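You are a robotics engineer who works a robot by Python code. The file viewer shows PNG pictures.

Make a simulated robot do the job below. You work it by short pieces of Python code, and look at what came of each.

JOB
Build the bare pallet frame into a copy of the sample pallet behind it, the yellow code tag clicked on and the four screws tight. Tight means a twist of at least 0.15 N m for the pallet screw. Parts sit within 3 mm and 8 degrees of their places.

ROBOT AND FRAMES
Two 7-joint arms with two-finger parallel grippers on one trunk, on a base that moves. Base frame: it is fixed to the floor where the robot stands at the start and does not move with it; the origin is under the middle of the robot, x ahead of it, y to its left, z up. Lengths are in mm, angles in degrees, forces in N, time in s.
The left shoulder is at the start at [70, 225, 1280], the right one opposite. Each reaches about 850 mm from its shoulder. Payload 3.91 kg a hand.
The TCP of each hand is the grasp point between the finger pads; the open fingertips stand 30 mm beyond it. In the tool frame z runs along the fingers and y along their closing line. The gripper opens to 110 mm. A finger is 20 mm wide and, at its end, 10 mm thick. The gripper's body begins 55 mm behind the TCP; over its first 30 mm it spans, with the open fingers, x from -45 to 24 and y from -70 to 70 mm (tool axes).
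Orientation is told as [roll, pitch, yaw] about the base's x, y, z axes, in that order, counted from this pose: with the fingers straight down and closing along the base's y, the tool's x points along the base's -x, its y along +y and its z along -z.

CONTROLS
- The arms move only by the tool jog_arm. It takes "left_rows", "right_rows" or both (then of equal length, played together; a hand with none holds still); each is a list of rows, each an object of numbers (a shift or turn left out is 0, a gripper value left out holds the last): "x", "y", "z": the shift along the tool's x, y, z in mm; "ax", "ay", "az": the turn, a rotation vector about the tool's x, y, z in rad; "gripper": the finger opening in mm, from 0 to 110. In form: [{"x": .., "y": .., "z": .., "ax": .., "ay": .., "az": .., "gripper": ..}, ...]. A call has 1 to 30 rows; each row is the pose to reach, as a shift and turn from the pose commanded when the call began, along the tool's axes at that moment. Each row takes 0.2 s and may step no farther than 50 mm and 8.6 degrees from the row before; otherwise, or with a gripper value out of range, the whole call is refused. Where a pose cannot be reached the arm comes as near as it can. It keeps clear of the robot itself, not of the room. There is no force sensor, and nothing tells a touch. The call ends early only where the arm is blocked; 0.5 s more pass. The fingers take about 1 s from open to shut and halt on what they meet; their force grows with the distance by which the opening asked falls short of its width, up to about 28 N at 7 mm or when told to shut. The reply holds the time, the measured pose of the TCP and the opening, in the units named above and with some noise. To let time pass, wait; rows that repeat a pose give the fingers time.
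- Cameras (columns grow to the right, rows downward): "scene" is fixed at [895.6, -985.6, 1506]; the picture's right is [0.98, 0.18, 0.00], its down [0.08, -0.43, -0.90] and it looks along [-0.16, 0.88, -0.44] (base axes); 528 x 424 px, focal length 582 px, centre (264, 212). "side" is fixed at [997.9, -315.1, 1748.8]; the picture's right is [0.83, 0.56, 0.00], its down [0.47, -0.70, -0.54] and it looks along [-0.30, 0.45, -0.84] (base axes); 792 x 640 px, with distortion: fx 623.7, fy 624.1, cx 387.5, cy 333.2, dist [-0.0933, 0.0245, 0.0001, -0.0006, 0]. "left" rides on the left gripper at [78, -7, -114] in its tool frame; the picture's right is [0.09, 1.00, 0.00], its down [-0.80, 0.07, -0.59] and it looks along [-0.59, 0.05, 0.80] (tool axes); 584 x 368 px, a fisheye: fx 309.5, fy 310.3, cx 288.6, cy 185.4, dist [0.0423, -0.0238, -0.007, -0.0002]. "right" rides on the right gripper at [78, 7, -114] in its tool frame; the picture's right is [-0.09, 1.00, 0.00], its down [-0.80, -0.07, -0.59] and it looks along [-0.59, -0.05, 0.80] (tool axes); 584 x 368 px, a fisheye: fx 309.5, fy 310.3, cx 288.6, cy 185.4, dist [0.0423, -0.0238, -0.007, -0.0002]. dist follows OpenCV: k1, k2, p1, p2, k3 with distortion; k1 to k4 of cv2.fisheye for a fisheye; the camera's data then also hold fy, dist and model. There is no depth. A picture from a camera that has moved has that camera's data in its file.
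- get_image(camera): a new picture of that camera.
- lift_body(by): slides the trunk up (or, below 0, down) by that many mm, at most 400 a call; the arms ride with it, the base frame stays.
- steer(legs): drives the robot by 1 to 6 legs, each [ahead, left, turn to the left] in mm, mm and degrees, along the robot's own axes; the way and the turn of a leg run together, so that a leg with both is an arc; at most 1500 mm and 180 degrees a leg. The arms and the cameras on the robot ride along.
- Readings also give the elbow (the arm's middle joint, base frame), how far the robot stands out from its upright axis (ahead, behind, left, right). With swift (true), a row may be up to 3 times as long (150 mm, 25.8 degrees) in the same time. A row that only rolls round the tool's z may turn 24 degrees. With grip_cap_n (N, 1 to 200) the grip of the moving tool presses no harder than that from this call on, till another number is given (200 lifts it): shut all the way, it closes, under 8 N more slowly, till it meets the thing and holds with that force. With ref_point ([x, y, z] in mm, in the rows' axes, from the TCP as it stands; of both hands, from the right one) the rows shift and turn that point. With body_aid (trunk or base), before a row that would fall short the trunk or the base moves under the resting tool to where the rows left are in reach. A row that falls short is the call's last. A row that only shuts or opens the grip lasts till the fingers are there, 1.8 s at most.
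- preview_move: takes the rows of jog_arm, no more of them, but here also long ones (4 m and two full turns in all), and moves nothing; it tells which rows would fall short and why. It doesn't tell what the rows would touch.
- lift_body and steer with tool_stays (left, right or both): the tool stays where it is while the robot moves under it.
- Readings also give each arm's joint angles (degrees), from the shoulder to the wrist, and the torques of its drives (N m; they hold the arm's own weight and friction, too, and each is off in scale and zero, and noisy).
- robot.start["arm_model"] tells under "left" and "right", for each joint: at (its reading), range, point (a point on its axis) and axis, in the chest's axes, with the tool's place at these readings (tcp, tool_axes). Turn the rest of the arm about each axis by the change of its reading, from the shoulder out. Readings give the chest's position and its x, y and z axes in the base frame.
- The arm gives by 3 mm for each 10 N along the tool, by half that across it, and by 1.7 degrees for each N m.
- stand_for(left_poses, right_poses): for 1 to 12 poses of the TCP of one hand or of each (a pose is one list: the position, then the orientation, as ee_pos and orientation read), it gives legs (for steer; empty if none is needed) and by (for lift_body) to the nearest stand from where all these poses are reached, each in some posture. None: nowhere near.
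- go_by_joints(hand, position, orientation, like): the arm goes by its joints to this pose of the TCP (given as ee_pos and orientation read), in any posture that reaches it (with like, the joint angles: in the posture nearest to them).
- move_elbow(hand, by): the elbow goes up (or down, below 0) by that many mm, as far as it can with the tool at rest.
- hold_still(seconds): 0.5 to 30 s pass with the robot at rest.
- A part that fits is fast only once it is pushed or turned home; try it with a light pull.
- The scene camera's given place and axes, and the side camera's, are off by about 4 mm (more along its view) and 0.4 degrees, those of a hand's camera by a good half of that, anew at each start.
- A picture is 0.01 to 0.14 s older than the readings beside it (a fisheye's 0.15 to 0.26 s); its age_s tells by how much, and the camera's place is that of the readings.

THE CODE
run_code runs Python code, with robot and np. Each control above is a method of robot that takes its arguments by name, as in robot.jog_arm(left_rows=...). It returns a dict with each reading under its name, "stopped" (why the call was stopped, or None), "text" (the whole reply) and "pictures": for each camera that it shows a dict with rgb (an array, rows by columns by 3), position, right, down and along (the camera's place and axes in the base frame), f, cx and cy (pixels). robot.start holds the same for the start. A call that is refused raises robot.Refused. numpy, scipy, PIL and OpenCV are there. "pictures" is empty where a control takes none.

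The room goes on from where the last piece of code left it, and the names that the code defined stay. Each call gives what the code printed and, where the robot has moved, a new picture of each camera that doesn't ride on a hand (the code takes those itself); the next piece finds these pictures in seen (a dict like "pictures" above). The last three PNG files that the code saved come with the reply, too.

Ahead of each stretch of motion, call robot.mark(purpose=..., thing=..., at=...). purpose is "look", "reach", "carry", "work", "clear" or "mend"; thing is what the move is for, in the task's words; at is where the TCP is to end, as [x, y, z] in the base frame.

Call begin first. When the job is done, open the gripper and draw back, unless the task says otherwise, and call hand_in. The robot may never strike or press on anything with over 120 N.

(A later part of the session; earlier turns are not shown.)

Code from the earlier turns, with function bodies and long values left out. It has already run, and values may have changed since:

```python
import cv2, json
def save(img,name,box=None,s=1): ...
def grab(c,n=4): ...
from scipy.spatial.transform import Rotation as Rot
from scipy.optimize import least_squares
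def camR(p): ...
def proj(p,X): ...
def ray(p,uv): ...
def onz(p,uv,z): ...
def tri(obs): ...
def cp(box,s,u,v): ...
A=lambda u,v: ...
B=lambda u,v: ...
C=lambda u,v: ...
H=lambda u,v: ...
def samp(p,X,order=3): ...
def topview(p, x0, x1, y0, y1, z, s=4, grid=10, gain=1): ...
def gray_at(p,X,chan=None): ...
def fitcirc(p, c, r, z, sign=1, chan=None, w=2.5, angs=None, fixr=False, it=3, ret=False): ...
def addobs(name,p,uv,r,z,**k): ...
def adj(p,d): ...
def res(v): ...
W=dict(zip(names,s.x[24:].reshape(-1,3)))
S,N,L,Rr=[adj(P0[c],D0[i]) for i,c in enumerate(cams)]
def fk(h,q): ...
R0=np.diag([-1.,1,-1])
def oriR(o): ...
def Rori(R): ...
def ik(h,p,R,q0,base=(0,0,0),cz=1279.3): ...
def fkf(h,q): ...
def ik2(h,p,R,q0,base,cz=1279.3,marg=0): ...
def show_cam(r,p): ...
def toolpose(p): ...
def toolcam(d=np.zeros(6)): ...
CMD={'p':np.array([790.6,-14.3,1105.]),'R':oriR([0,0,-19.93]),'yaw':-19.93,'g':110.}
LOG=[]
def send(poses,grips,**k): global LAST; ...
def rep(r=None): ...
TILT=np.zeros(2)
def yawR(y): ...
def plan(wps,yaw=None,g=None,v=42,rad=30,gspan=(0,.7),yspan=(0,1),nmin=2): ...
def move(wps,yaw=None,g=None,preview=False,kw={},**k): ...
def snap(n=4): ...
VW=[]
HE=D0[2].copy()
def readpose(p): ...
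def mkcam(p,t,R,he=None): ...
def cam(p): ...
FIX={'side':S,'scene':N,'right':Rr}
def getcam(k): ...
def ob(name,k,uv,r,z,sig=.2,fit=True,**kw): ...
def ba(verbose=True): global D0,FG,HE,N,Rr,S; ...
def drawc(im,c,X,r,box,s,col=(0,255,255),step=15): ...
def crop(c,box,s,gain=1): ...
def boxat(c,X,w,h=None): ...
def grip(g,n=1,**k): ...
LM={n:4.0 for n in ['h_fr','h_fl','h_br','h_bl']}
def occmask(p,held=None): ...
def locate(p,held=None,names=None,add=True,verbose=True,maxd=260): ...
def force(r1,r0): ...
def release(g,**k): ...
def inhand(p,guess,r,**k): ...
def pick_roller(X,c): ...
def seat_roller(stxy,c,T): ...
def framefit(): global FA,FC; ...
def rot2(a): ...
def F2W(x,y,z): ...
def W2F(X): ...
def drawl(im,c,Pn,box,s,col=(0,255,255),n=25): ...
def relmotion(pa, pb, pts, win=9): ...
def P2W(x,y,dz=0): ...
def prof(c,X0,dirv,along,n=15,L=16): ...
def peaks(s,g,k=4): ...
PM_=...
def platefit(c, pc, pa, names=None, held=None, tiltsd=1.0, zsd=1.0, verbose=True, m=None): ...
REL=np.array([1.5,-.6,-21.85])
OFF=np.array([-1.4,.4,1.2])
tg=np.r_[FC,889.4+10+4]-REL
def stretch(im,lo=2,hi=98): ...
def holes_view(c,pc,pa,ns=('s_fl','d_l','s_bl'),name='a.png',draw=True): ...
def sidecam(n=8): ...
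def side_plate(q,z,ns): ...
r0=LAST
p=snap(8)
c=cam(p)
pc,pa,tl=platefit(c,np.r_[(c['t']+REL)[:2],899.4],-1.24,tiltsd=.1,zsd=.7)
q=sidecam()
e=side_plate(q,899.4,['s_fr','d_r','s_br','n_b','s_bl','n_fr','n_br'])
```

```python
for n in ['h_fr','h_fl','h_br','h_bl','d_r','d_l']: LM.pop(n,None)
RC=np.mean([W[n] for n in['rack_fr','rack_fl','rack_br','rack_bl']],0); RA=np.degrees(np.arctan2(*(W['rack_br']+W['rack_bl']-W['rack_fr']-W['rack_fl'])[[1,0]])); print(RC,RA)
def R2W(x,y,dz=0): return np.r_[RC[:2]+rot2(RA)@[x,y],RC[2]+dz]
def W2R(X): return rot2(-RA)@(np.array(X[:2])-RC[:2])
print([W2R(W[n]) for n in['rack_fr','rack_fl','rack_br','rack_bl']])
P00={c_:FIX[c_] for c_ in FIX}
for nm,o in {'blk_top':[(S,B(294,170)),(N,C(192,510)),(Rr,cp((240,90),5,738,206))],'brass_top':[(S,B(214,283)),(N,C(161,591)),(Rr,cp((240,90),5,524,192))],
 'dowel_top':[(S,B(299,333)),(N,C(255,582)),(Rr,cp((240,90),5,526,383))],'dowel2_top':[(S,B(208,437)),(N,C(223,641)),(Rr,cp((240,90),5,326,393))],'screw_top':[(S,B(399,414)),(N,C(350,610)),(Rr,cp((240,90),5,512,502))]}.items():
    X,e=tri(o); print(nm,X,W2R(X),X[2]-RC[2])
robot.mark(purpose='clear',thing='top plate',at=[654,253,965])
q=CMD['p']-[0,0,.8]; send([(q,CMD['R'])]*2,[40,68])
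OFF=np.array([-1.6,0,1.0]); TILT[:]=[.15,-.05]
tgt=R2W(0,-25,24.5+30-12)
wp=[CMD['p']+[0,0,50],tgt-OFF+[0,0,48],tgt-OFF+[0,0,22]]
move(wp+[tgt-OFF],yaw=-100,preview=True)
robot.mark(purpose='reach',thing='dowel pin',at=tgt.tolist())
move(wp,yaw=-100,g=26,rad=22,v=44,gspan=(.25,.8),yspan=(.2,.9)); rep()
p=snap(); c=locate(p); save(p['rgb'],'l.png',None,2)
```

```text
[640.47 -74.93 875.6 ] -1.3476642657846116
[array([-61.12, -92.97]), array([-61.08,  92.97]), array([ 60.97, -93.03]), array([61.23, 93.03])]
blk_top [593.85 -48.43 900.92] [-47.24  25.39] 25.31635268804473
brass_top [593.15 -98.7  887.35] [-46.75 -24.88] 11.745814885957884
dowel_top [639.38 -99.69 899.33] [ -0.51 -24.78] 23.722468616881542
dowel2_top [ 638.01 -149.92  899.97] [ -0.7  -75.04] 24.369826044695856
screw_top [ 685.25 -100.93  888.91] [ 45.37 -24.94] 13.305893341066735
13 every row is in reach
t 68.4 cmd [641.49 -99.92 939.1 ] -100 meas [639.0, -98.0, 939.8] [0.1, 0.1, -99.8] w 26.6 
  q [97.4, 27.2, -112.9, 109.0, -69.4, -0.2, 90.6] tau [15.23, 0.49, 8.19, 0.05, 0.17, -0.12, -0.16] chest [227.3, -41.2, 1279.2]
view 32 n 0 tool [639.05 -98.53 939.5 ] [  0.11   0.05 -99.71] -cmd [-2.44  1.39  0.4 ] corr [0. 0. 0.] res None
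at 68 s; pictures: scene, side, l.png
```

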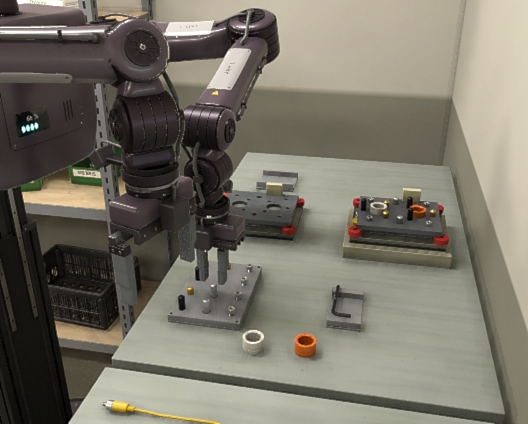

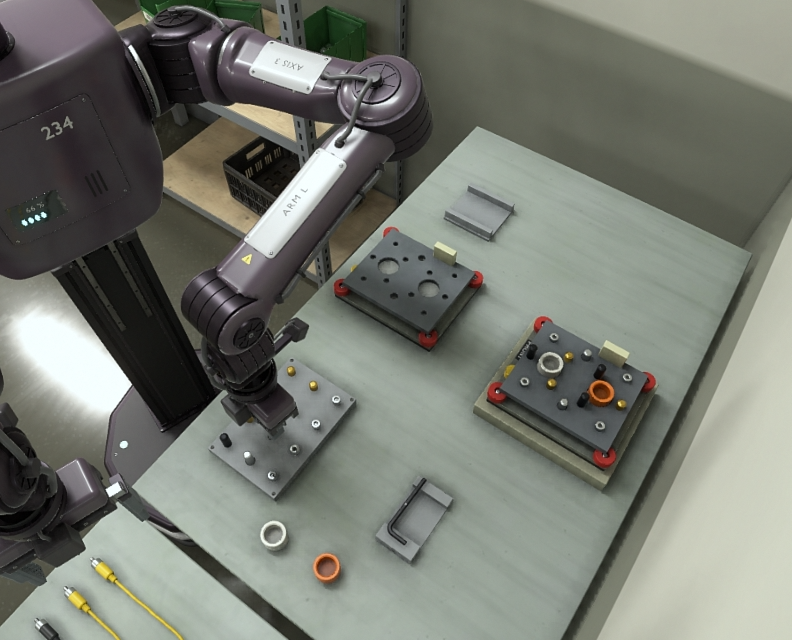

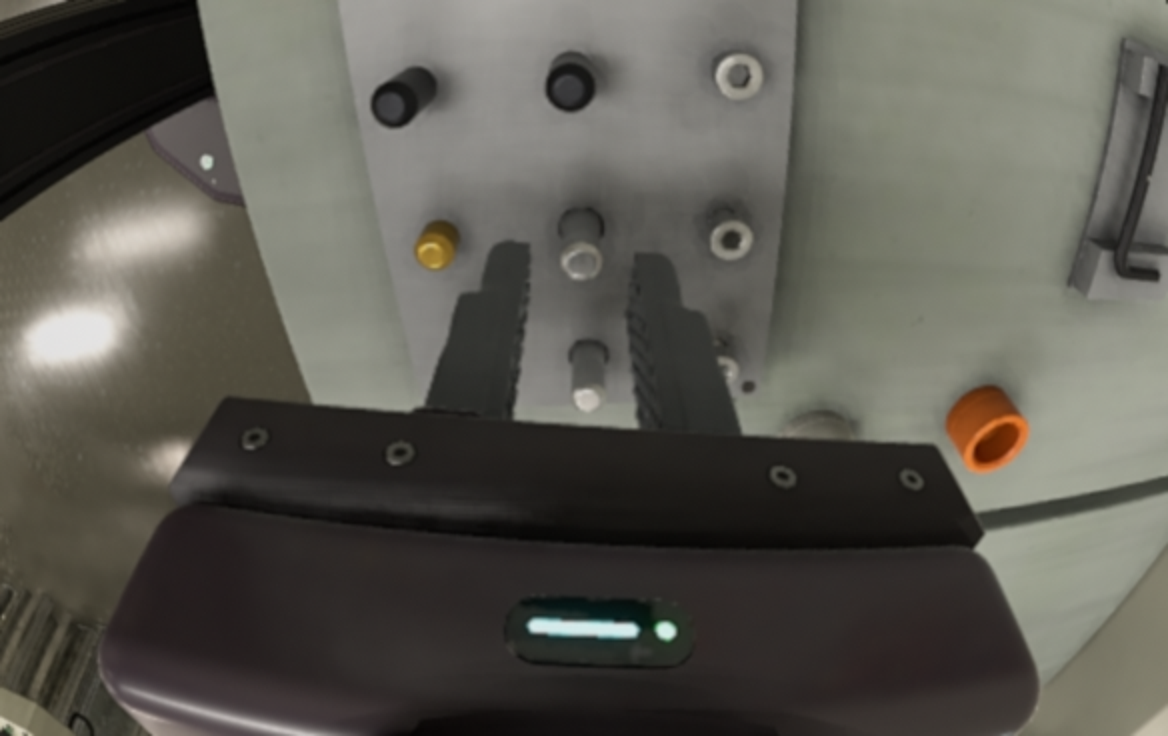

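```python
q=sidecam(); e=side_plate(q,899.4,['s_fr','s_fl','d_r','d_l','s_br','s_bl','n_f','n_b','n_fr','n_fl','n_br','n_bl','B_f','B_b']); print(e.mean(0))
c=cam(p); ims=[]
for (x,y,h,r_) in [(0,-25,24.3,5.5),(0,25,26,5.5),(46,-25,13.5,6.5),(-46,-25,12,5.5),(0,-75,24.3,5.5),(46,25,13.5,6.5)]:
    X=R2W(x,y); b=boxat(c,X+[0,0,h/2],48); im=crop(c,b,8,1.3); drawc(im,c,X,r_,b,8,(255,255,0),30); drawc(im,c,X+[0,0,h],r_-1.5 if x<40 else r_,b,8,(0,255,255),30); ims.append(im); print(b)
save(np.vstack([np.hstack(ims[:3]),np.hstack(ims[3:])]),'a.png')
X=R2W(0,-25); az=np.degrees(np.arctan2(*(X-c['position'])[[1,0]]))
for xy in [(0,-25),(0,-75),(0,25),(-46,25),(-46,-25)]:
    X=R2W(*xy); az=np.degrees(np.arctan2(*(X-c['position'])[[1,0]])); Xf,rf,e=fitcirc(c,X,6,X[2],angs=az+180+np.arange(-95,96,8),w=2); print(xy,W2R(Xf),rf,e)
```

```text
s_fr [0.14 0.31] 4.52 0.29
   s_fl [0.11 0.29] 4.49 0.11
   d_r [-0.22  0.39] 6.49 0.19
   d_l [0.14 0.16] 6.46 0.2
   s_br [-0.08  0.59] 4.53 0.17
   s_bl [0.33 0.16] 4.33 0.19
   n_f [-0.25  0.84] 4.89 0.21
   n_b [-0.19  0.81] 4.98 0.17
   n_fr [-0.22  0.18] 4.77 0.13
   n_fl [0.47 0.34] 4.82 0.11
   n_br [0.38 0.15] 4.91 0.15
   n_bl [-0.07  0.3 ] 4.69 0.1
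   B_f [ 1.11 -0.23] 19.38 0.3
   B_b [ 0.73 -0.13] 18.92 0.25
[0.17 0.3 ]
[267 100 315 148]
[262  18 310  66]
[340  94 388 142]
[195 101 243 149]
[271 166 319 214]
[344  14 392  62]
(0, -25) [ -0.26 -23.11] 7.5512696488602105 0.09565799934731789
(0, -75) [ -0.29 -72.94] 7.5410607842759685 0.1094072839938689
(0, 25) [-0.39 26.83] 5.983237366183344 0.09987245853867677
(-46, 25) [-45.88  26.48] 6.278267759280469 0.013646103315566371
(-46, -25) [-45.93 -23.04] 6.279938939033437 0.07016204727395126
at 68 s; pictures: a.png
```

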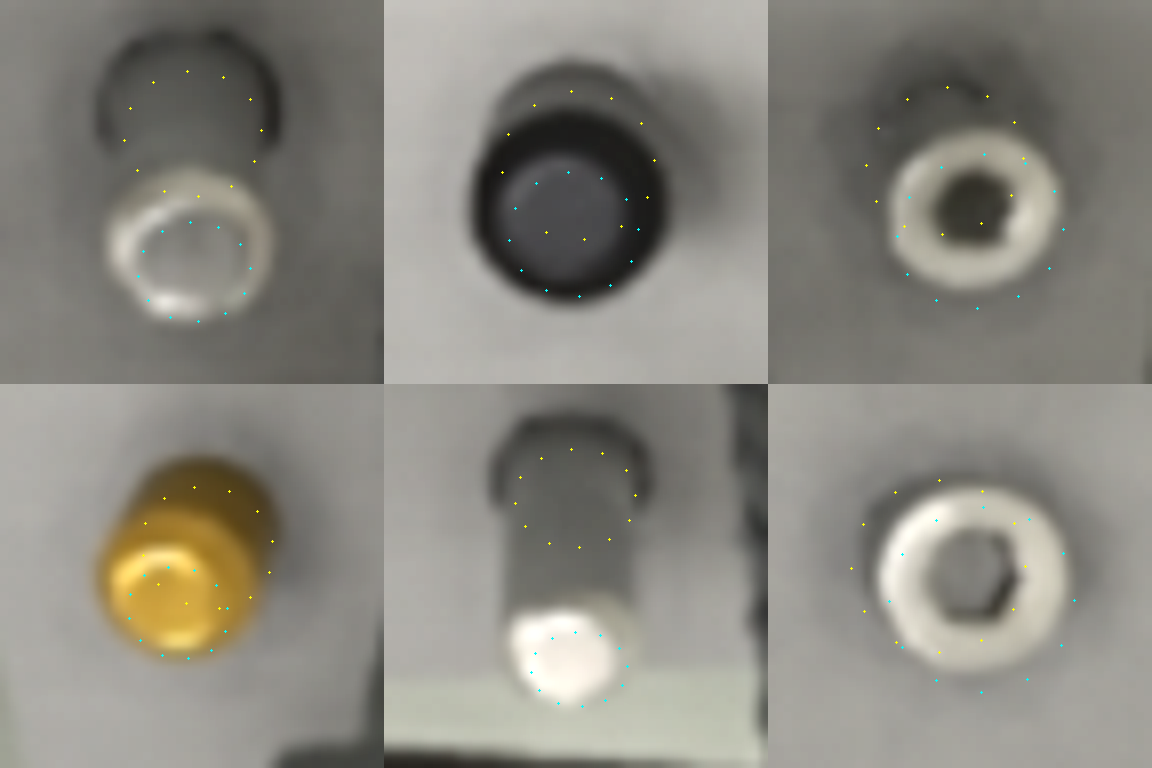

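```python
def descend_to(X,c,z,g=None,v=12):
    off=c['t']-CMD['p']; off[2]=np.clip(off[2],.4,1.4); tg=np.r_[X[:2],z]-off
    move([np.r_[tg[:2],CMD['p'][2]-7],tg],v=v,rad=3,g=g)
def basefit(c,X,r_,span=95,w=2.2,sign=1,**k):
    az=np.degrees(np.arctan2(*(X-c['position'])[[1,0]])); return fitcirc(c,X,r_,X[2],angs=az+180+np.arange(-span,span+1,6),w=w,sign=sign,**k)
X=basefit(c,R2W(0,-23),7.5)[0]
descend_to(X,c,919.2); grip(3); rep()
p=snap(); c=cam(p); X=basefit(c,np.r_[c['t'][:2],RC[2]],7.5,span=75); print(X,'in tool',c['R'].T@(X[0]-c['t']))
save(p['rgb'],'b.png',(200,60,400,210),5)
```

```text
t 69.9 cmd [642.11 -99.38 918.8 ] -100 meas [641.3, -101.0, 919.8] [0.0, 0.2, -99.9] w 11.0 
  q [95.0, 26.5, -114.1, 106.9, -67.8, -2.0, 89.2] tau [15.58, 0.32, 8.19, -0.03, 0.11, -0.11, -0.1] chest [227.3, -41.2, 1279.2]
(array([ 638.64, -102.81,  875.6 ]), np.float64(9.324222450122887), 0.16502498860490533) in tool [-3.04 -1.93 44.63]
at 70 s; pictures: scene, side, b.png
```

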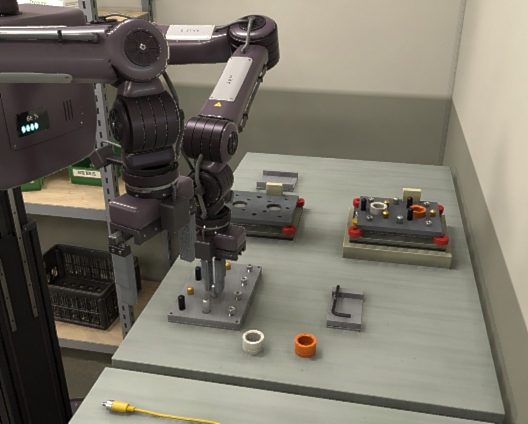

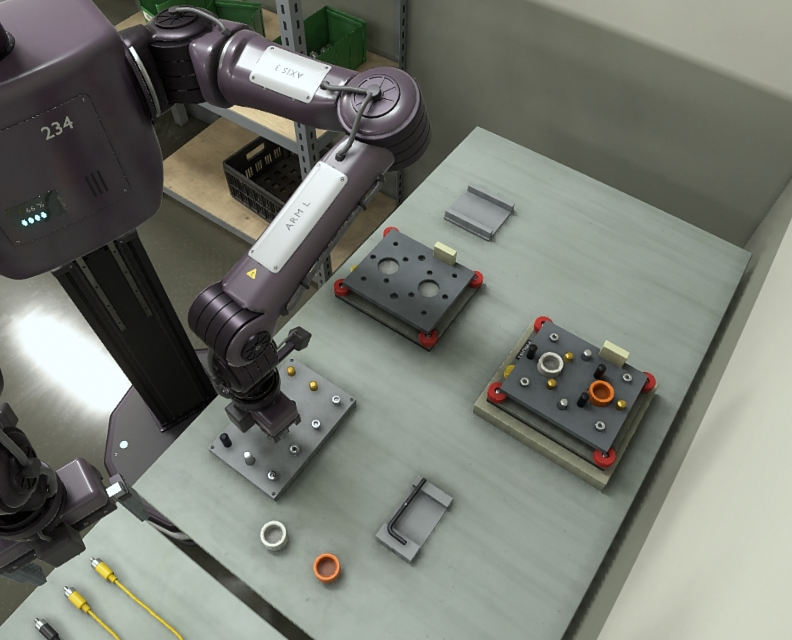

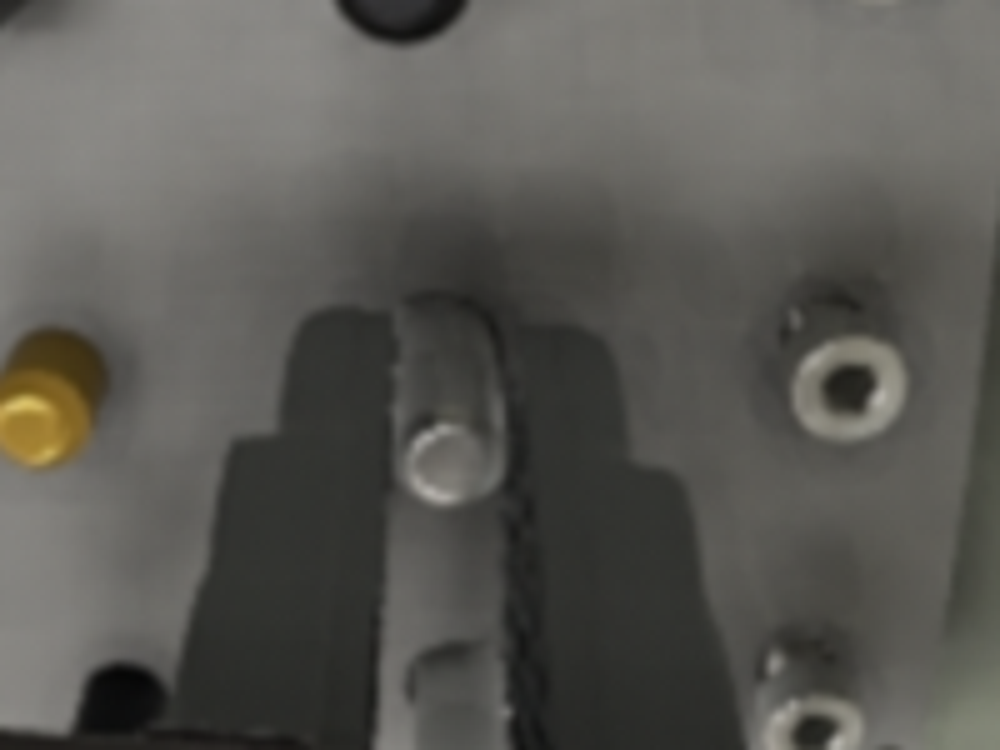

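```python
def tool_at(uv,zt):
    tc=toolcam(HE); d=ray(tc,uv); t=(zt-tc['position'][2])/d[:,2]; return tc['position']+d*t[:,None]
zr=c['t'][2]-RC[2]; print(zr)
for xy in [(-46,-25),(-46,25),(0,25)]:
    X=basefit(c,R2W(*xy),6.2); print(xy,W2R(X[0]),X[1:])
# heights from the two views
c1=cam(VW[-2])
for nm,cc in (('pre',c1),('now',c)):
    for xy in [(46,-25),(46,25)]:
        if nm=='now' and xy[1]>0: continue
        X=fitcirc(cc,R2W(xy[0],xy[1]+(1.9 if nm=='pre' else 0),13.5),6.5,RC[2]+13.5,sign=-1,w=2); print(nm,xy,W2R(X[0]),X[1:])
for h in (23,24.5,26):
    X=fitcirc(c1,R2W(-.3,-23.1,h),3.7,RC[2]+h,w=1.5); print('pre top',h,W2R(X[0]),X[1:], 'now',tool_at([(288.6,152.8)],zr-h))
print('foot edge',tool_at([(288,118.2)],zr))
b=np.array([260,100,320,175]); im=crop(c,b,12,1.5); save(im,'a.png')
```

```text
44.6318749022704
(-46, -25) [-46.18 -26.5 ] (np.float64(6.415023710487547), 0.018760944186360984)
(-46, 25) [-46.12  23.49] (np.float64(6.364895870169334), 0.00969494037999663)
(0, 25) [-0.27 24.02] (np.float64(5.873262051937387), 0.10852394504248286)
pre (46, -25) [ 45.33 -23.12] (np.float64(6.498274776801635), 0.09627643724625612)
pre (46, 25) [45.35 26.45] (np.float64(6.4212233243775865), 0.09232251197345143)
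now (46, -25) [ 45.71 -26.58] (np.float64(6.506872961731175), 0.09492877358046226)
pre top 23 [  0.18 -24.23] (np.float64(3.859991713451479), 0.25517153604366216) now [[-3.24 -0.3  21.63]]
pre top 24.5 [  0.22 -23.51] (np.float64(3.833776274713945), 0.20478279279502587) now [[-2.36 -0.36 20.13]]
pre top 26 [  0.25 -22.73] (np.float64(3.792806808922904), 0.24756022216727303) now [[-1.48 -0.43 18.63]]
foot edge [[ 6.23 -1.6  44.63]]
at 70 s; pictures: a.png
```

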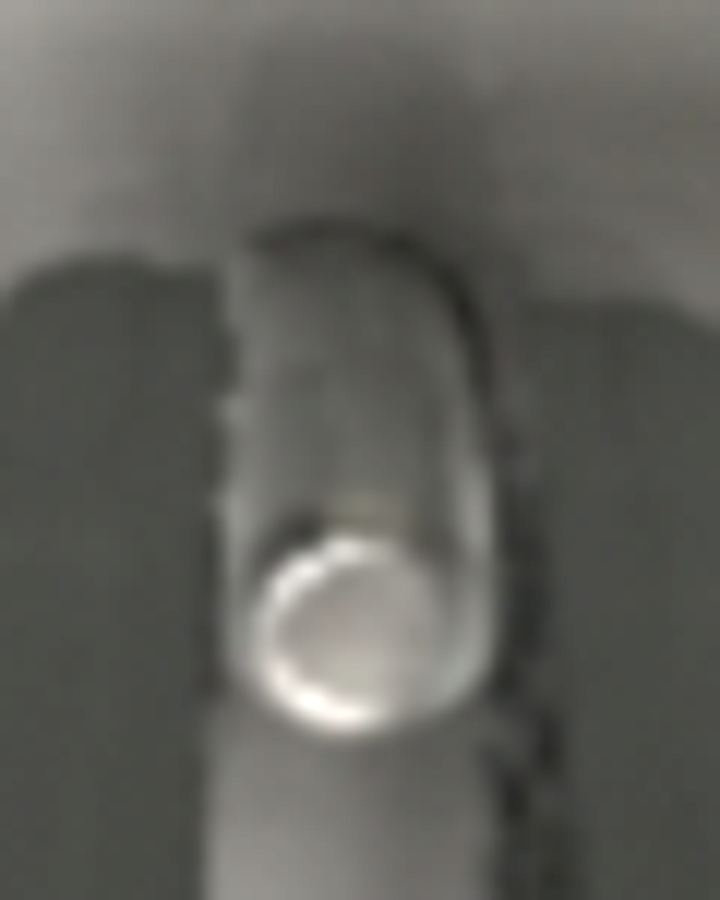

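```python
d=np.array([toolpose(v)[0]-v['r']['left_ee_pos'] for v in VW]); print('cam-ee',d.mean(0),d.std(0))
d=np.array([Rori(toolpose(v)[1])-v['r']['left_orientation'] for v in VW]); print('ori',d.mean(0),d.std(0))
rr=np.array([l[1]['right_ee_pos'] for l in LOG]); print('right',rr.mean(0),rr.std(0),np.diff(rr,axis=0).std(0)/1.414)
rr=np.array([l[1]['right_orientation'] for l in LOG]); print('right ori',rr.std(0),np.diff(rr,axis=0).std(0)/1.414)
rr=np.array([l[1]['right_joint torques'] for l in LOG]); print('right tau',rr.std(0),np.diff(rr,axis=0).std(0)/1.414)
for cm,r_ in LOG:
    e,Re,J,_=fkf('left',r_['left_joint angles']); Rb=np.array(r_['chest axes']).T; F_=Rb@e+r_['chest position']
    print('%.1f'%r_['time_s'],cm['p'].round(0),'ee-cmd',np.array(r_['left_ee_pos'])-cm['p'],'fk-cmd',F_-cm['p'],'tilt',Rori(oriR(r_['left_orientation'])@cm['R'].T@R0))
```

```text
cam-ee [0.4  0.16 0.13] [0.82 0.9  0.83]
ori [-0.01 -0.    0.02] [0.08 0.09 0.07]
right [ 640.67 -358.28 1107.29] [0.61 0.7  0.39] [0.44 0.43 0.32]
right ori [0.05 0.02 0.  ] [0.04 0.03 0.  ]
right tau [0.31 0.4  0.16 0.25 0.04 0.03 0.03] [0.36 0.43 0.17 0.24 0.05 0.03 0.03]
5.7 [802. 175. 935.] ee-cmd [-3.5 -0.6 -0.1] fk-cmd [-7.11  1.47  3.1 ] tilt [-0.18  0.13 -0.1 ]
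7.4 [804. 242. 891.] ee-cmd [-2.85  1.1   1.09] fk-cmd [-6.16  2.62  2.91] tilt [-0.09  0.2   0.1 ]
8.1 [804. 242. 891.] ee-cmd [-2.45  0.6   0.69] fk-cmd [-6.23  2.32  2.27] tilt [-0.19  0.21  0.1 ]
10.0 [746. 176. 922.] ee-cmd [-2.09 -1.54  1.44] fk-cmd [-5.45 -0.33  2.6 ] tilt [-0.18  0.31  0.1 ]
11.4 [745. 177. 903.] ee-cmd [-1.43  0.63  4.64] fk-cmd [-4.95  2.57  7.  ] tilt [-0.27 -0.17  0.1 ]
12.2 [745. 177. 903.] ee-cmd [-1.73 -0.97  3.04] fk-cmd [-6.32  2.17  5.28] tilt [ 0.15  0.2  -0.1 ]
14.2 [813. 294. 912.] ee-cmd [-2.13  0.28  0.7 ] fk-cmd [-5.08  1.56  2.92] tilt [-0.15  0.22 -0.  ]
15.1 [813. 293. 890.] ee-cmd [-1.2  -0.05  0.61] fk-cmd [-4.41  2.16  2.96] tilt [-0.15  0.22  0.1 ]
15.8 [813. 293. 890.] ee-cmd [-2.8  -0.15  1.51] fk-cmd [-5.09  2.08  3.19] tilt [-0.15  0.22 -0.  ]
17.4 [750. 326. 921.] ee-cmd [-1.71  0.17  0.71] fk-cmd [-5.68  2.05  2.73] tilt [-0.15  0.32 -0.  ]
18.5 [750. 324. 903.] ee-cmd [-1.84 -0.14  4.25] fk-cmd [-6.4   2.    4.46] tilt [-0.15  0.32  0.1 ]
19.3 [750. 324. 903.] ee-cmd [-1.44  1.16  3.75] fk-cmd [-6.58  2.96  4.19] tilt [-0.25 -0.08  0.1 ]
22.2 [827. 533. 912.] ee-cmd [-2.    0.98  0.4 ] fk-cmd [-6.    1.96  2.04] tilt [-0.05  0.22  0.1 ]
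23.1 [827. 531. 891.] ee-cmd [-1.78 -0.41  0.65] fk-cmd [-6.17  1.52  2.68] tilt [-0.05  0.22  0.1 ]
24.1 [827. 531. 891.] ee-cmd [-2.78 -0.11  0.25] fk-cmd [-6.31  1.43  1.74] tilt [-0.15  0.32  0.1 ]
27.5 [570. 328. 921.] ee-cmd [-1.29  1.59  0.17] fk-cmd [-5.58  2.59  2.63] tilt [0.24 0.15 0.1 ]
28.6 [570. 329. 905.] ee-cmd [-1.45  0.2   2.78] fk-cmd [-6.66  1.56  3.64] tilt [0.24 0.15 0.  ]
29.3 [570. 329. 905.] ee-cmd [-2.65  0.    1.68] fk-cmd [-6.25  0.32  2.62] tilt [ 0.15  0.17 -0.1 ]
32.6 [868. 415. 912.] ee-cmd [-0.89  0.24  0.2 ] fk-cmd [-4.67  1.01  2.7 ] tilt [ 0.05  0.22 -0.1 ]
33.3 [868. 415. 891.] ee-cmd [-1.61  0.73  1.08] fk-cmd [-4.36  1.16  3.46] tilt [ 0.05  0.22 -0.1 ]
34.3 [868. 415. 891.] ee-cmd [-2.11  1.43  0.88] fk-cmd [-5.5   2.3   2.85] tilt [ 0.05  0.32 -0.1 ]
38.1 [567. 181. 921.] ee-cmd [-0.67 -0.71 -0.34] fk-cmd [-4.69  0.44  1.54] tilt [ 0.04 -0.09  0.1 ]
39.1 [567. 180. 904.] ee-cmd [-2.09  0.56  3.12] fk-cmd [-4.41  1.35  3.78] tilt [ 0.13 -0.29  0.1 ]
40.1 [567. 180. 904.] ee-cmd [-1.69 -0.24  1.52] fk-cmd [-4.92  1.45  2.96] tilt [ 0.44 -0.    0.1 ]
41.9 [582. 118. 913.] ee-cmd [-0.8  0.6  1.4] fk-cmd [-4.21  1.55  2.1 ] tilt [-0.15  0.06  0.1 ]
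42.8 [582. 118. 891.] ee-cmd [-1.05  0.49  0.9 ] fk-cmd [-4.82  1.73  2.45] tilt [-0.15  0.06  0.1 ]
43.8 [582. 118. 891.] ee-cmd [-0.95  1.09  1.  ] fk-cmd [-4.79  1.88  1.89] tilt [-0.25  0.06  0.1 ]
45.8 [570. 222. 923.] ee-cmd [-1.92 -0.02  2.41] fk-cmd [-5.02  1.39  4.99] tilt [-0.25  0.06  0.1 ]
47.4 [570. 222. 901.] ee-cmd [-0.69  0.73  7.9 ] fk-cmd [-5.75  1.73  8.85] tilt [0.05 0.15 0.  ]
48.3 [570. 222. 909.] ee-cmd [-0.59  0.73 -0.3 ] fk-cmd [-5.72  0.31  0.39] tilt [-0.15  0.06  0.3 ]
49.0 [570. 222. 911.] ee-cmd [-1.89  0.83  1.  ] fk-cmd [-6.47  2.2   1.91] tilt [-0.25  0.16 -0.  ]
49.7 [570. 222. 922.] ee-cmd [-1.05  1.1   0.9 ] fk-cmd [-5.8   2.24  2.51] tilt [-0.25  0.06  0.1 ]
51.4 [570. 222. 900.] ee-cmd [-1.65  0.9   6.7 ] fk-cmd [-6.45  2.67  7.98] tilt [-0.15  0.06  0.1 ]
52.4 [570. 222. 909.] ee-cmd [-1.55  1.   -1.8 ] fk-cmd [-5.04  2.4   0.65] tilt [-0.04  0.25  0.1 ]
53.5 [570. 222. 907.] ee-cmd [-1.45  1.1   0.6 ] fk-cmd [-4.43  2.22  2.99] tilt [-0.15  0.16  0.1 ]
57.6 [669. 484. 931.] ee-cmd [-1.95  0.45  0.2 ] fk-cmd [-7.21  1.46  2.09] tilt [-0.05  0.2  -0.1 ]
58.7 [667. 483. 912.] ee-cmd [-1.34  1.78  0.5 ] fk-cmd [-7.71  2.91  2.37] tilt [-0.15  0.2  -0.1 ]
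59.7 [667. 483. 912.] ee-cmd [-1.64  1.28  0.4 ] fk-cmd [-7.87  1.54  2.09] tilt [-0.15  0.2  -0.  ]
61.0 [667. 483. 936.] ee-cmd [-1.14 -0.12  2.1 ] fk-cmd [-8.12  2.01  2.78] tilt [-0.15  0.3  -0.1 ]
63.4 [656. 253. 924.] ee-cmd [-2.46  1.29  0.65] fk-cmd [-6.31  2.33  2.17] tilt [-0.15  0.3  -0.1 ]
64.1 [656. 252. 920.] ee-cmd [-3.11  0.84  0.65] fk-cmd [-5.71  1.91  3.47] tilt [-0.15  0.3  -0.1 ]
64.8 [656. 252. 919.] ee-cmd [-2.61  0.84  1.15] fk-cmd [-5.73  1.62  4.49] tilt [-0.15 -0.1  -0.1 ]
68.4 [ 641. -100.  939.] ee-cmd [-2.49  1.92  0.7 ] fk-cmd [-6.44  2.07  3.17] tilt [-0.07 -0.07  0.2 ]
69.2 [642. -99. 919.] ee-cmd [-3.21  1.58  0.7 ] fk-cmd [-6.16  2.6   2.86] tilt [0.05 0.02 0.2 ]
69.9 [642. -99. 919.] ee-cmd [-0.81 -1.62  1.  ] fk-cmd [-5.4   1.53  3.39] tilt [0.05 0.02 0.1 ]
at 70 s; pictures: none, as the robot has not moved
```

```python
OFF=np.array([-1.9,.8,.9]); ZP=899.4
def prior(p,free=True):
    t,R=readpose(p); R=Rot.from_matrix([oriR(p['r']['left_orientation'])]*2+[toolpose(p)[1]]).mean().as_matrix()
    if free: t=(t+p['cmd']['p']+OFF)/2
    p['pose']=(t,R); return cam(p)
def onplate(p,held=None,free=True,names=None,verbose=True):
    # shift the camera so that the plate's holes fall on their places; gives a camera in the frame's coordinates
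    c=prior(p,free); m=occmask(p,held)
    for X,r_,h in ONPL:
        a=np.radians(np.arange(0,360,20)); Pn=[X+[r_*np.cos(t),r_*np.sin(t),z] for t in a for z in(0,h)]
        cv2.fillConvexPoly(m,cv2.convexHull(proj(c,Pn).astype(np.int32)),1)
    cv2.fillConvexPoly(m,cv2.convexHull(proj(c,[F2W(x,y,ZP+z) for x in(8,49) for y in(61,74.5) for z in(0,30.5)]).astype(np.int32)),1)
    pc,pa,tl=platefit(c,np.r_[FC,ZP],FA,names=names,tiltsd=.04,zsd=.5,m=m,verbose=False)
    Rz=Rot.from_euler('z',FA-pa,degrees=True).as_matrix()
    p['pose']=(np.r_[FC,ZP]+Rz@(c['t']-pc),Rz@c['R']); c=cam(p)
    if verbose: print('on plate: tool',c['t'],'F',W2F(c['t']),Rori(c['R']),'-cmd',c['t']-p['cmd']['p'],'shift',pc-np.r_[FC,ZP],'dang %.2f'%(pa-FA),PFN)
    return c
ONPL=[]
_pf=platefit
import inspect
def platefit(c,pc,pa,names=None,held=None,tiltsd=1.,zsd=1.,verbose=True,m=None):
    global PFN
    m=occmask(c,held) if m is None else m; a=np.radians(np.arange(0,360,30)); v=np.zeros(6)
    def pts(v,ns): return np.array(pc)+v[:3]+np.array([[*PM_[n][:2],0] for n in ns])@(Rot.from_rotvec(np.radians([v[3],v[4],0]))*Rot.from_euler('z',pa+v[5],degrees=True)).as_matrix().T
    for it in range(2):
        got=[]
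        for n in (names or PM_):
            X=pts(v,[n])[0]; r_=PM_[n][2]; aa=np.arange(0,360,7.5); a=np.radians(aa); u=proj(c,X+np.stack([np.cos(a),np.sin(a),0*a],1)*(r_+1))
            ok=(u.min(1)>1)&(u[:,0]<582)&(u[:,1]<366); ok[ok]=m[u[ok,1].astype(int),u[ok,0].astype(int)]==0
            if ok.mean()<.85: continue
            Xf,rf,e=fitcirc(c,X,r_,X[2],w=2.2 if it==0 else 1.4,it=4,angs=aa[ok])
            if e<.3 and abs(rf-r_)<.8 and np.linalg.norm(Xf-X)<3.5: got.append((n,proj(c,Xf)[0],rf))
        if not got: PFN='none'; return np.array(pc),pa,np.zeros(2)
        ns=[g[0] for g in got]; U=np.array([g[1] for g in got]); sg=np.array([.8 if n[0]=='B' else .35 for n in ns])[:,None]
        s=least_squares(lambda v:np.r_[((proj(c,pts(v,ns))-U)/sg).ravel(),v[2]/zsd,v[3:5]/tiltsd,v[5]/.2,v[:2]/1.5],v,loss='soft_l1'); v=s.x
    PFN=(ns,float(np.abs(s.fun[:-6]).max().round(1)))
    if verbose: print('plate',np.array(pc)+v[:3],'ang %.2f'%(pa+v[5]),'tilt',v[3:5],PFN)
    return np.array(pc)+v[:3],pa+v[5],v[3:5]
PT_=np.array([-1.0,0,44.4]); DL=13
hole=F2W(2,-48,ZP); tg=np.r_[hole[:2]-(yawR(-100)@PT_)[:2],ZP+44.4+DL+5]
robot.mark(purpose='carry',thing='dowel pin',at=[tg[0],tg[1],932])
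move([CMD['p']+[0,0,16],np.r_[CMD['p'][:2],978],np.r_[(tg-OFF)[:2],978],tg-OFF],rad=14,v=40); rep()
p=snap(6); c=onplate(p,(7,15,58)); save(p['rgb'],'l.png',None,2)
def hover_view(c,hole,rh,T,r_,zb,name='a.png',gain=1.5):
    b=boxat(c,hole+[0,0,12],64,80); im=crop(c,b,9,gain); im0=im.copy(); drawc(im,c,hole,rh,b,9,(255,255,0),20)
    drawc(im,c,c['t']+c['R']@np.r_[T[:2],zb],r_,b,9,(0,255,255),20); save(np.hstack([im0,im]),name)
hover_view(c,hole,6.6,PT_,6,44.4+DL-2)
```

```text
t 72.9 cmd [658.86 204.64 960.9 ] -100 meas [657.2, 206.9, 962.0] [-0.2, 0.1, -99.9] w 10.9 
  q [113.4, 91.4, -124.5, 124.5, -81.1, -6.9, 42.9] tau [7.04, -2.79, 7.76, 0.98, 0.1, -0.02, -0.16] chest [226.5, -38.4, 1281.4]
on plate: tool [658.59 206.27 961.85] F [  3.72 -46.26] [ -0.19   0.09 -99.85] -cmd [-0.27  1.63  0.95] shift [-1.56 -0.33  0.02] dang -0.02 (['s_fr', 's_br', 'B_b', 'n_f', 'n_b', 'n_fr', 'n_br'], 1.4)
at 73 s; pictures: scene, side, l.png, a.png
```

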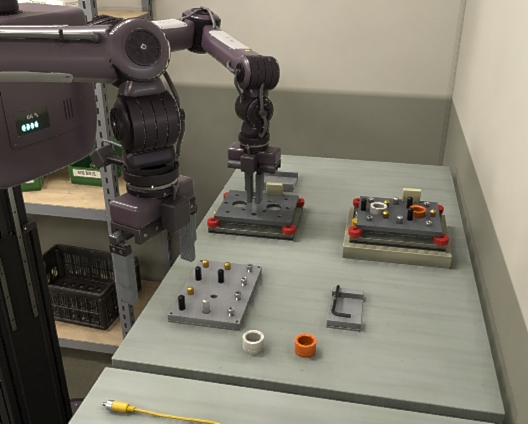

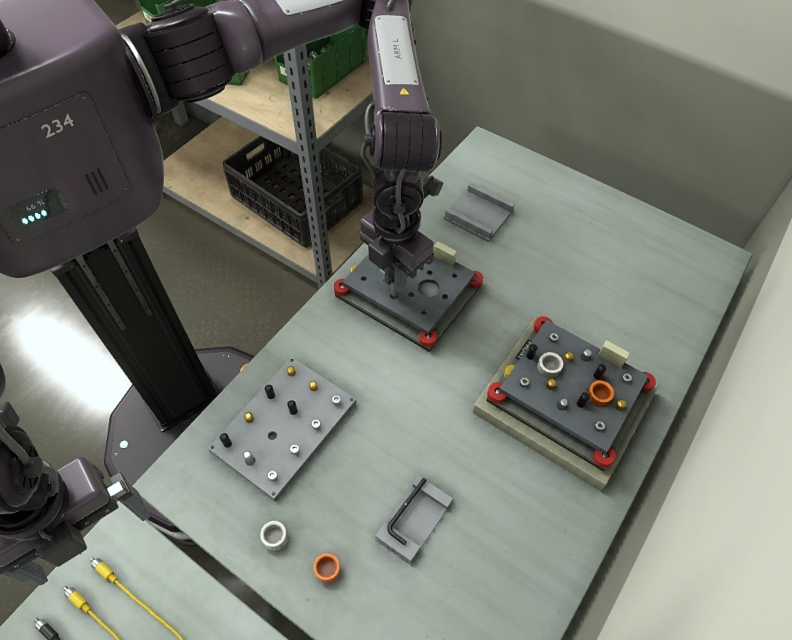

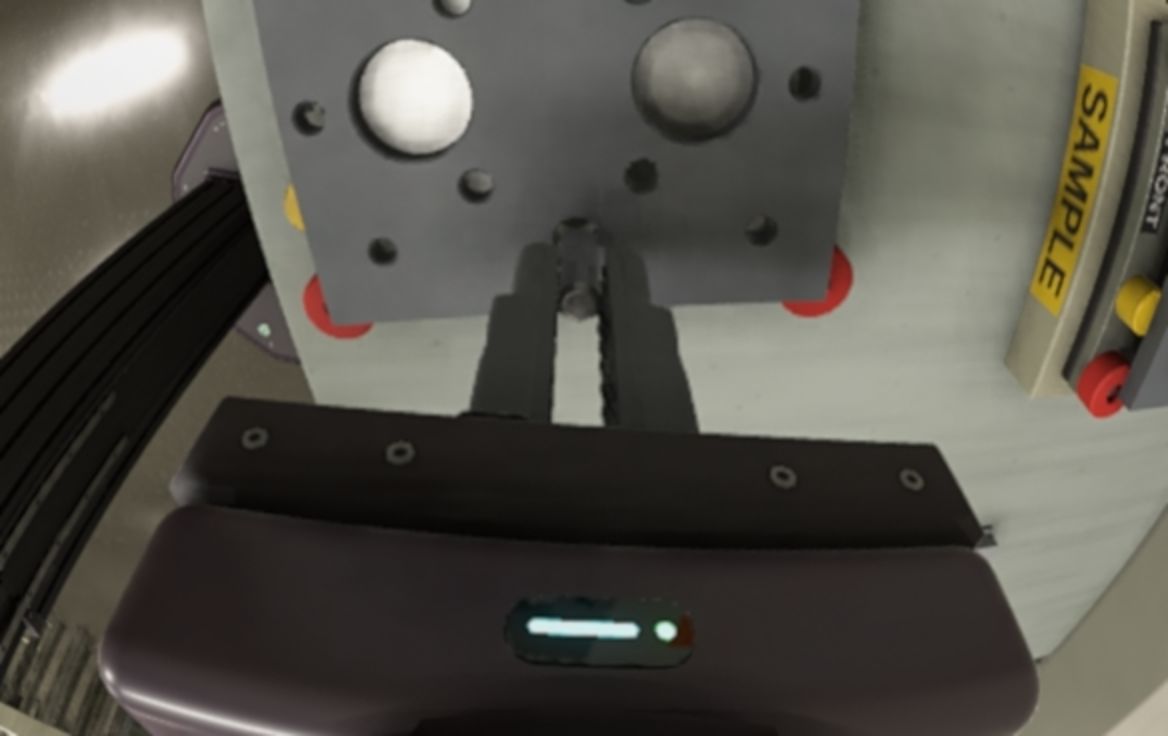

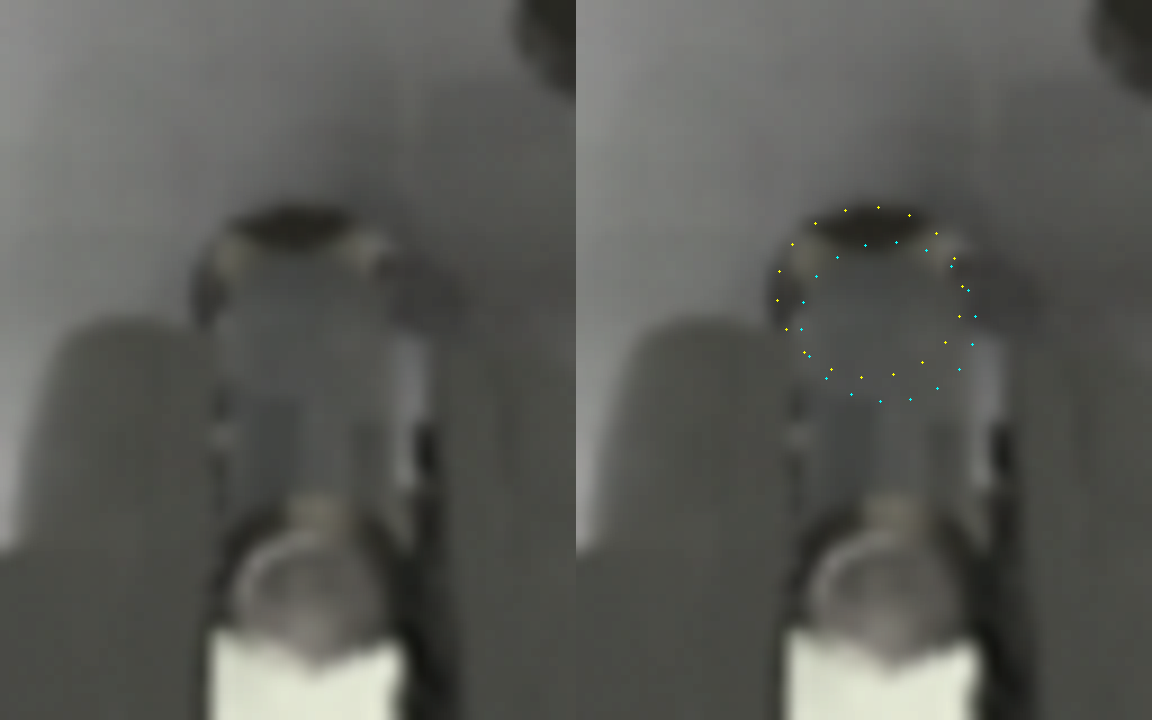

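```python
def insert(c,hole,T,z,v=4,zc=2.5,held=(7,15,58),free=False):
    # correct sideways in the first zc mm, then go down till the TCP would be at z
    global RF
    RF=LAST; tip=c['t']+c['R']@T; d=hole[:2]-tip[:2]; zoff=c['t'][2]-CMD['p'][2]; q=CMD['p']+np.r_[d,0]; print('corr',d)
    n=max(2,int(np.ceil((q[2]-zc-(z-zoff))/v))); zs=np.r_[q[2]-zc*.5,q[2]-zc,np.linspace(q[2]-zc,z-zoff,n+1)[1:]]
    send([(np.r_[q[:2],zz],CMD['R']) for zz in zs],[CMD['g']]*len(zs)); rep(); print('F',force(LAST,RF))
def down(dz,v=4,dxy=(0,0)):
    n=max(1,int(np.ceil(abs(dz)/v))); q=CMD['p'].copy(); send([(q+np.r_[dxy,-dz]*(i+1)/n,CMD['R']) for i in range(n)],[CMD['g']]*n); rep(); print('F',force(LAST,RF))
robot.mark(purpose='work',thing='dowel pin',at=[658,205,933])
insert(c,hole,PT_,ZP+44.4+DL-7)
p=snap(); c=onplate(p,(7,15,50),free=False); hover_view(c,hole,6.6,PT_,6,c['t'][2]-ZP)
```

```text
corr [-1.46 -0.81]
t 75.2 cmd [657.41 203.84 948.85] -100 meas [656.1, 204.6, 948.6] [-0.1, 0.2, -99.8] w 10.9 
  q [111.6, 90.6, -125.6, 124.1, -78.5, -8.2, 42.9] tau [6.18, -3.0, 7.36, 1.67, 0.2, 0.35, -0.08] chest [226.7, -38.1, 1281.4]
F (array([-1.47, -1.98, -1.12]), array([ 0.12, -0.01,  0.08]))
on plate: tool [657.33 205.67 949.39] F [  2.47 -46.9 ] [ -0.11   0.18 -99.67] -cmd [-0.08  1.83  0.55] shift [-0.97 -0.53  0.06] dang -0.09 (['s_fr', 's_br', 'B_b', 'n_f', 'n_b', 'n_fr', 'n_br'], 1.5)
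at 75 s; pictures: scene, side, a.png
```

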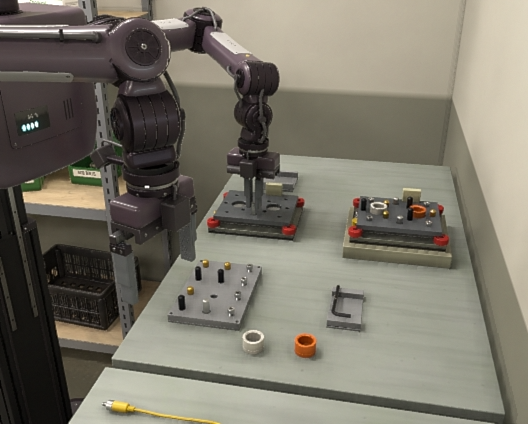

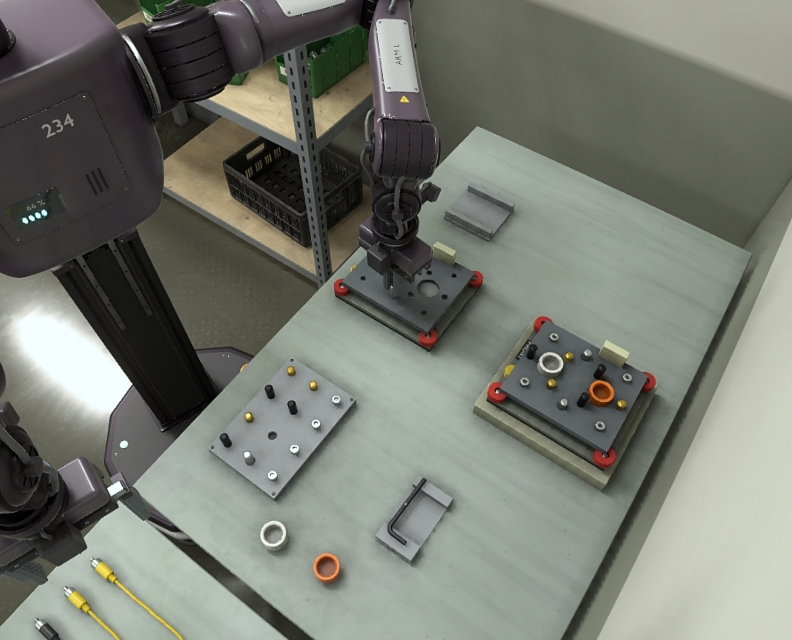

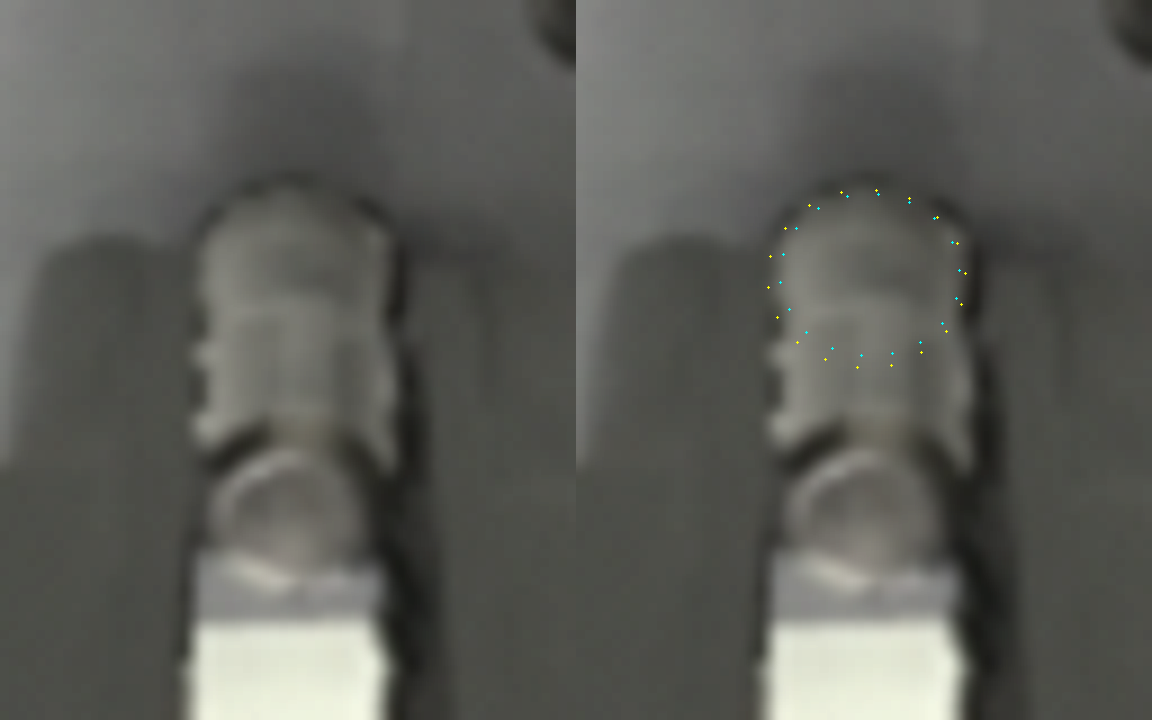

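```python
down(8,dxy=(-.2,0))
if LAST['left_ee_pos'][2]-CMD['p'][2]<2.6:
    down(9.6)
p=snap(); c=onplate(p,(7,15,36),free=False); hover_view(c,hole,6.6,PT_,6,c['t'][2]-ZP)
print(tool_at([(288.6,152.8)],19))
```

```text
t 75.8 cmd [657.21 203.84 940.85] -100 meas [656.6, 204.4, 945.6] [0.1, 0.4, -99.8] w 10.9 
  q [110.7, 90.4, -125.9, 123.9, -77.3, -9.0, 42.8] tau [4.38, -2.72, 4.83, 1.88, 0.31, 0.79, -0.12] chest [226.2, -38.3, 1281.6]
F (array([-2.29, -3.27, -9.27]), array([0.04, 0.11, 0.04]))
on plate: tool [657.46 205.73 945.47] F [  2.61 -46.83] [  0.13   0.38 -99.22] -cmd [0.26 1.89 4.62] shift [-1.09 -1.   -0.09] dang -0.50 (['s_fr', 's_br', 'B_b', 'n_f', 'n_b', 'n_fr', 'n_br'], 2.8)
[[-1.69 -0.42 19.  ]]
at 76 s; pictures: scene, side, a.png
```

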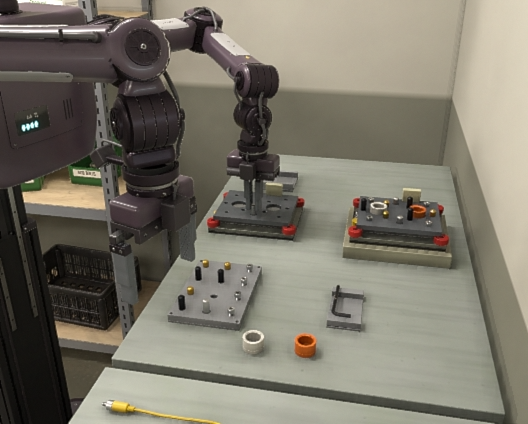

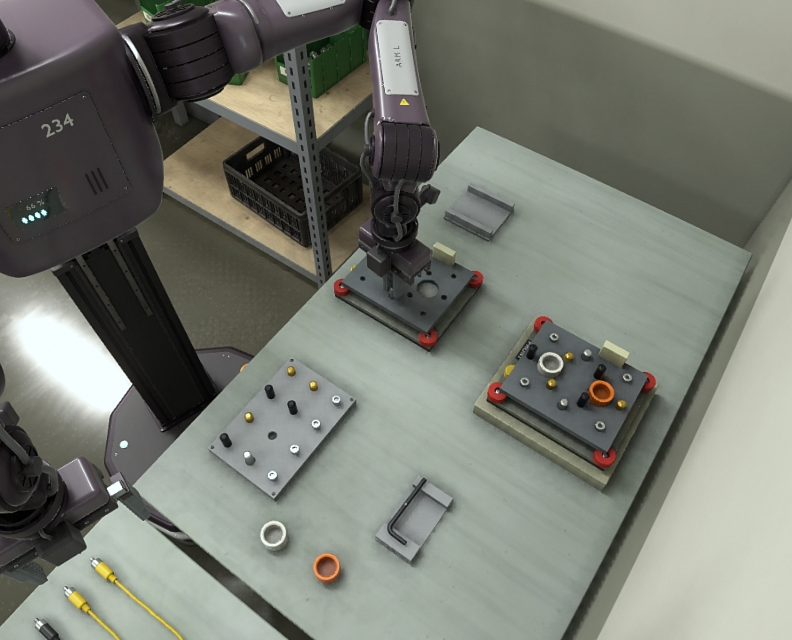

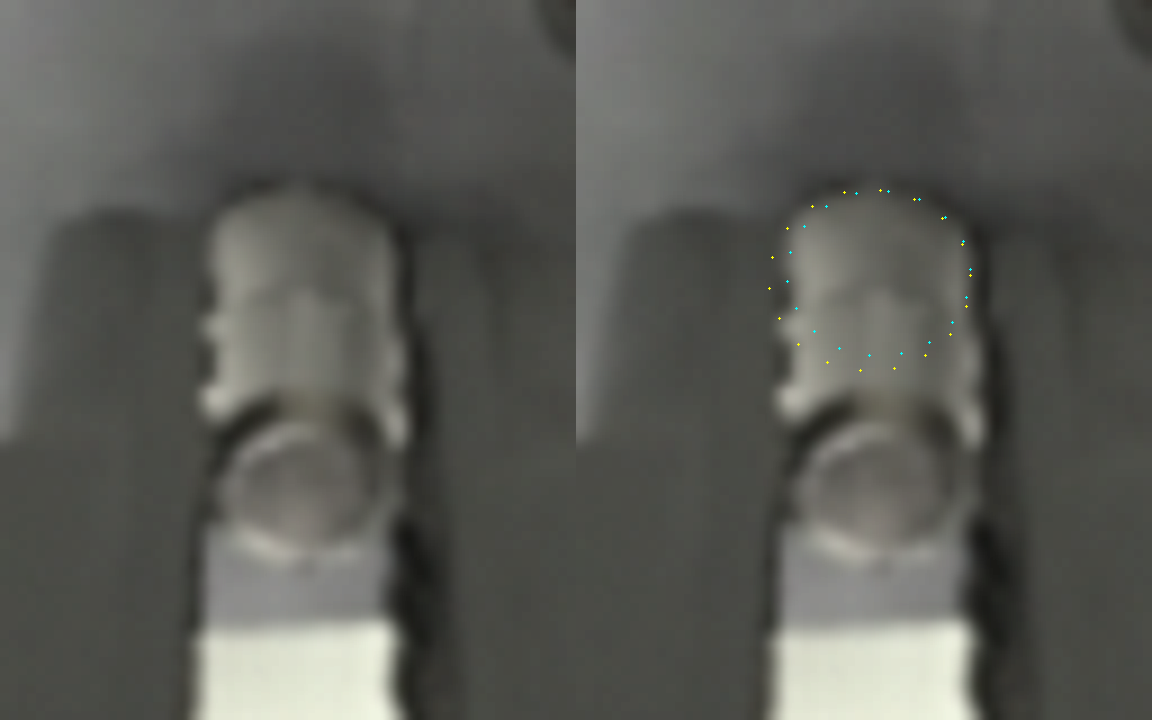

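```python
def side_pose(q=None,ns=None,z=None):
    q=q or sidecam(); z=z or ZP; A_=[];b_=[];used=[]
    for n in ns or ['s_fr','s_fl','d_r','d_l','s_br','s_bl','n_f','n_b','n_fr','n_fl','n_br','n_bl']:
        x,y,r_=PM_[n]; X,rf,e=fitcirc(q,F2W(x,y,z),r_,z,w=2.5); d=W2F(X)-[x,y]
        ok=e<.35 and abs(rf-r_+.25)<.6 and np.linalg.norm(d)<3
        if ok: A_+=[[1,0,-y],[0,1,x]]; b_+=list(d); used.append((n,d.round(1).tolist()))
    s=least_squares(lambda v:np.array(A_)@v-b_,np.zeros(3),loss='soft_l1',f_scale=.25).x
    print('plate on frame',s[:2],'ang %.2f'%np.degrees(s[2]),used); return s
q=sidecam(10); s=side_pose(q,['s_fr','s_br','s_bl','n_b','n_br','n_bl'])
save(crop(q,(325,220,495,355),6),'b.png'); save(p['rgb'],'l.png',None,2)
```

```text
plate on frame [-0.76 -1.14] ang -0.49 [('s_fr', [-1.4, -0.6]), ('s_br', [0.0, -1.7]), ('s_bl', [-0.4, -1.7]), ('n_b', [-0.9, -1.3]), ('n_br', [-1.2, -1.6]), ('n_bl', [-0.3, -1.3])]
at 76 s; pictures: b.png, l.png
```

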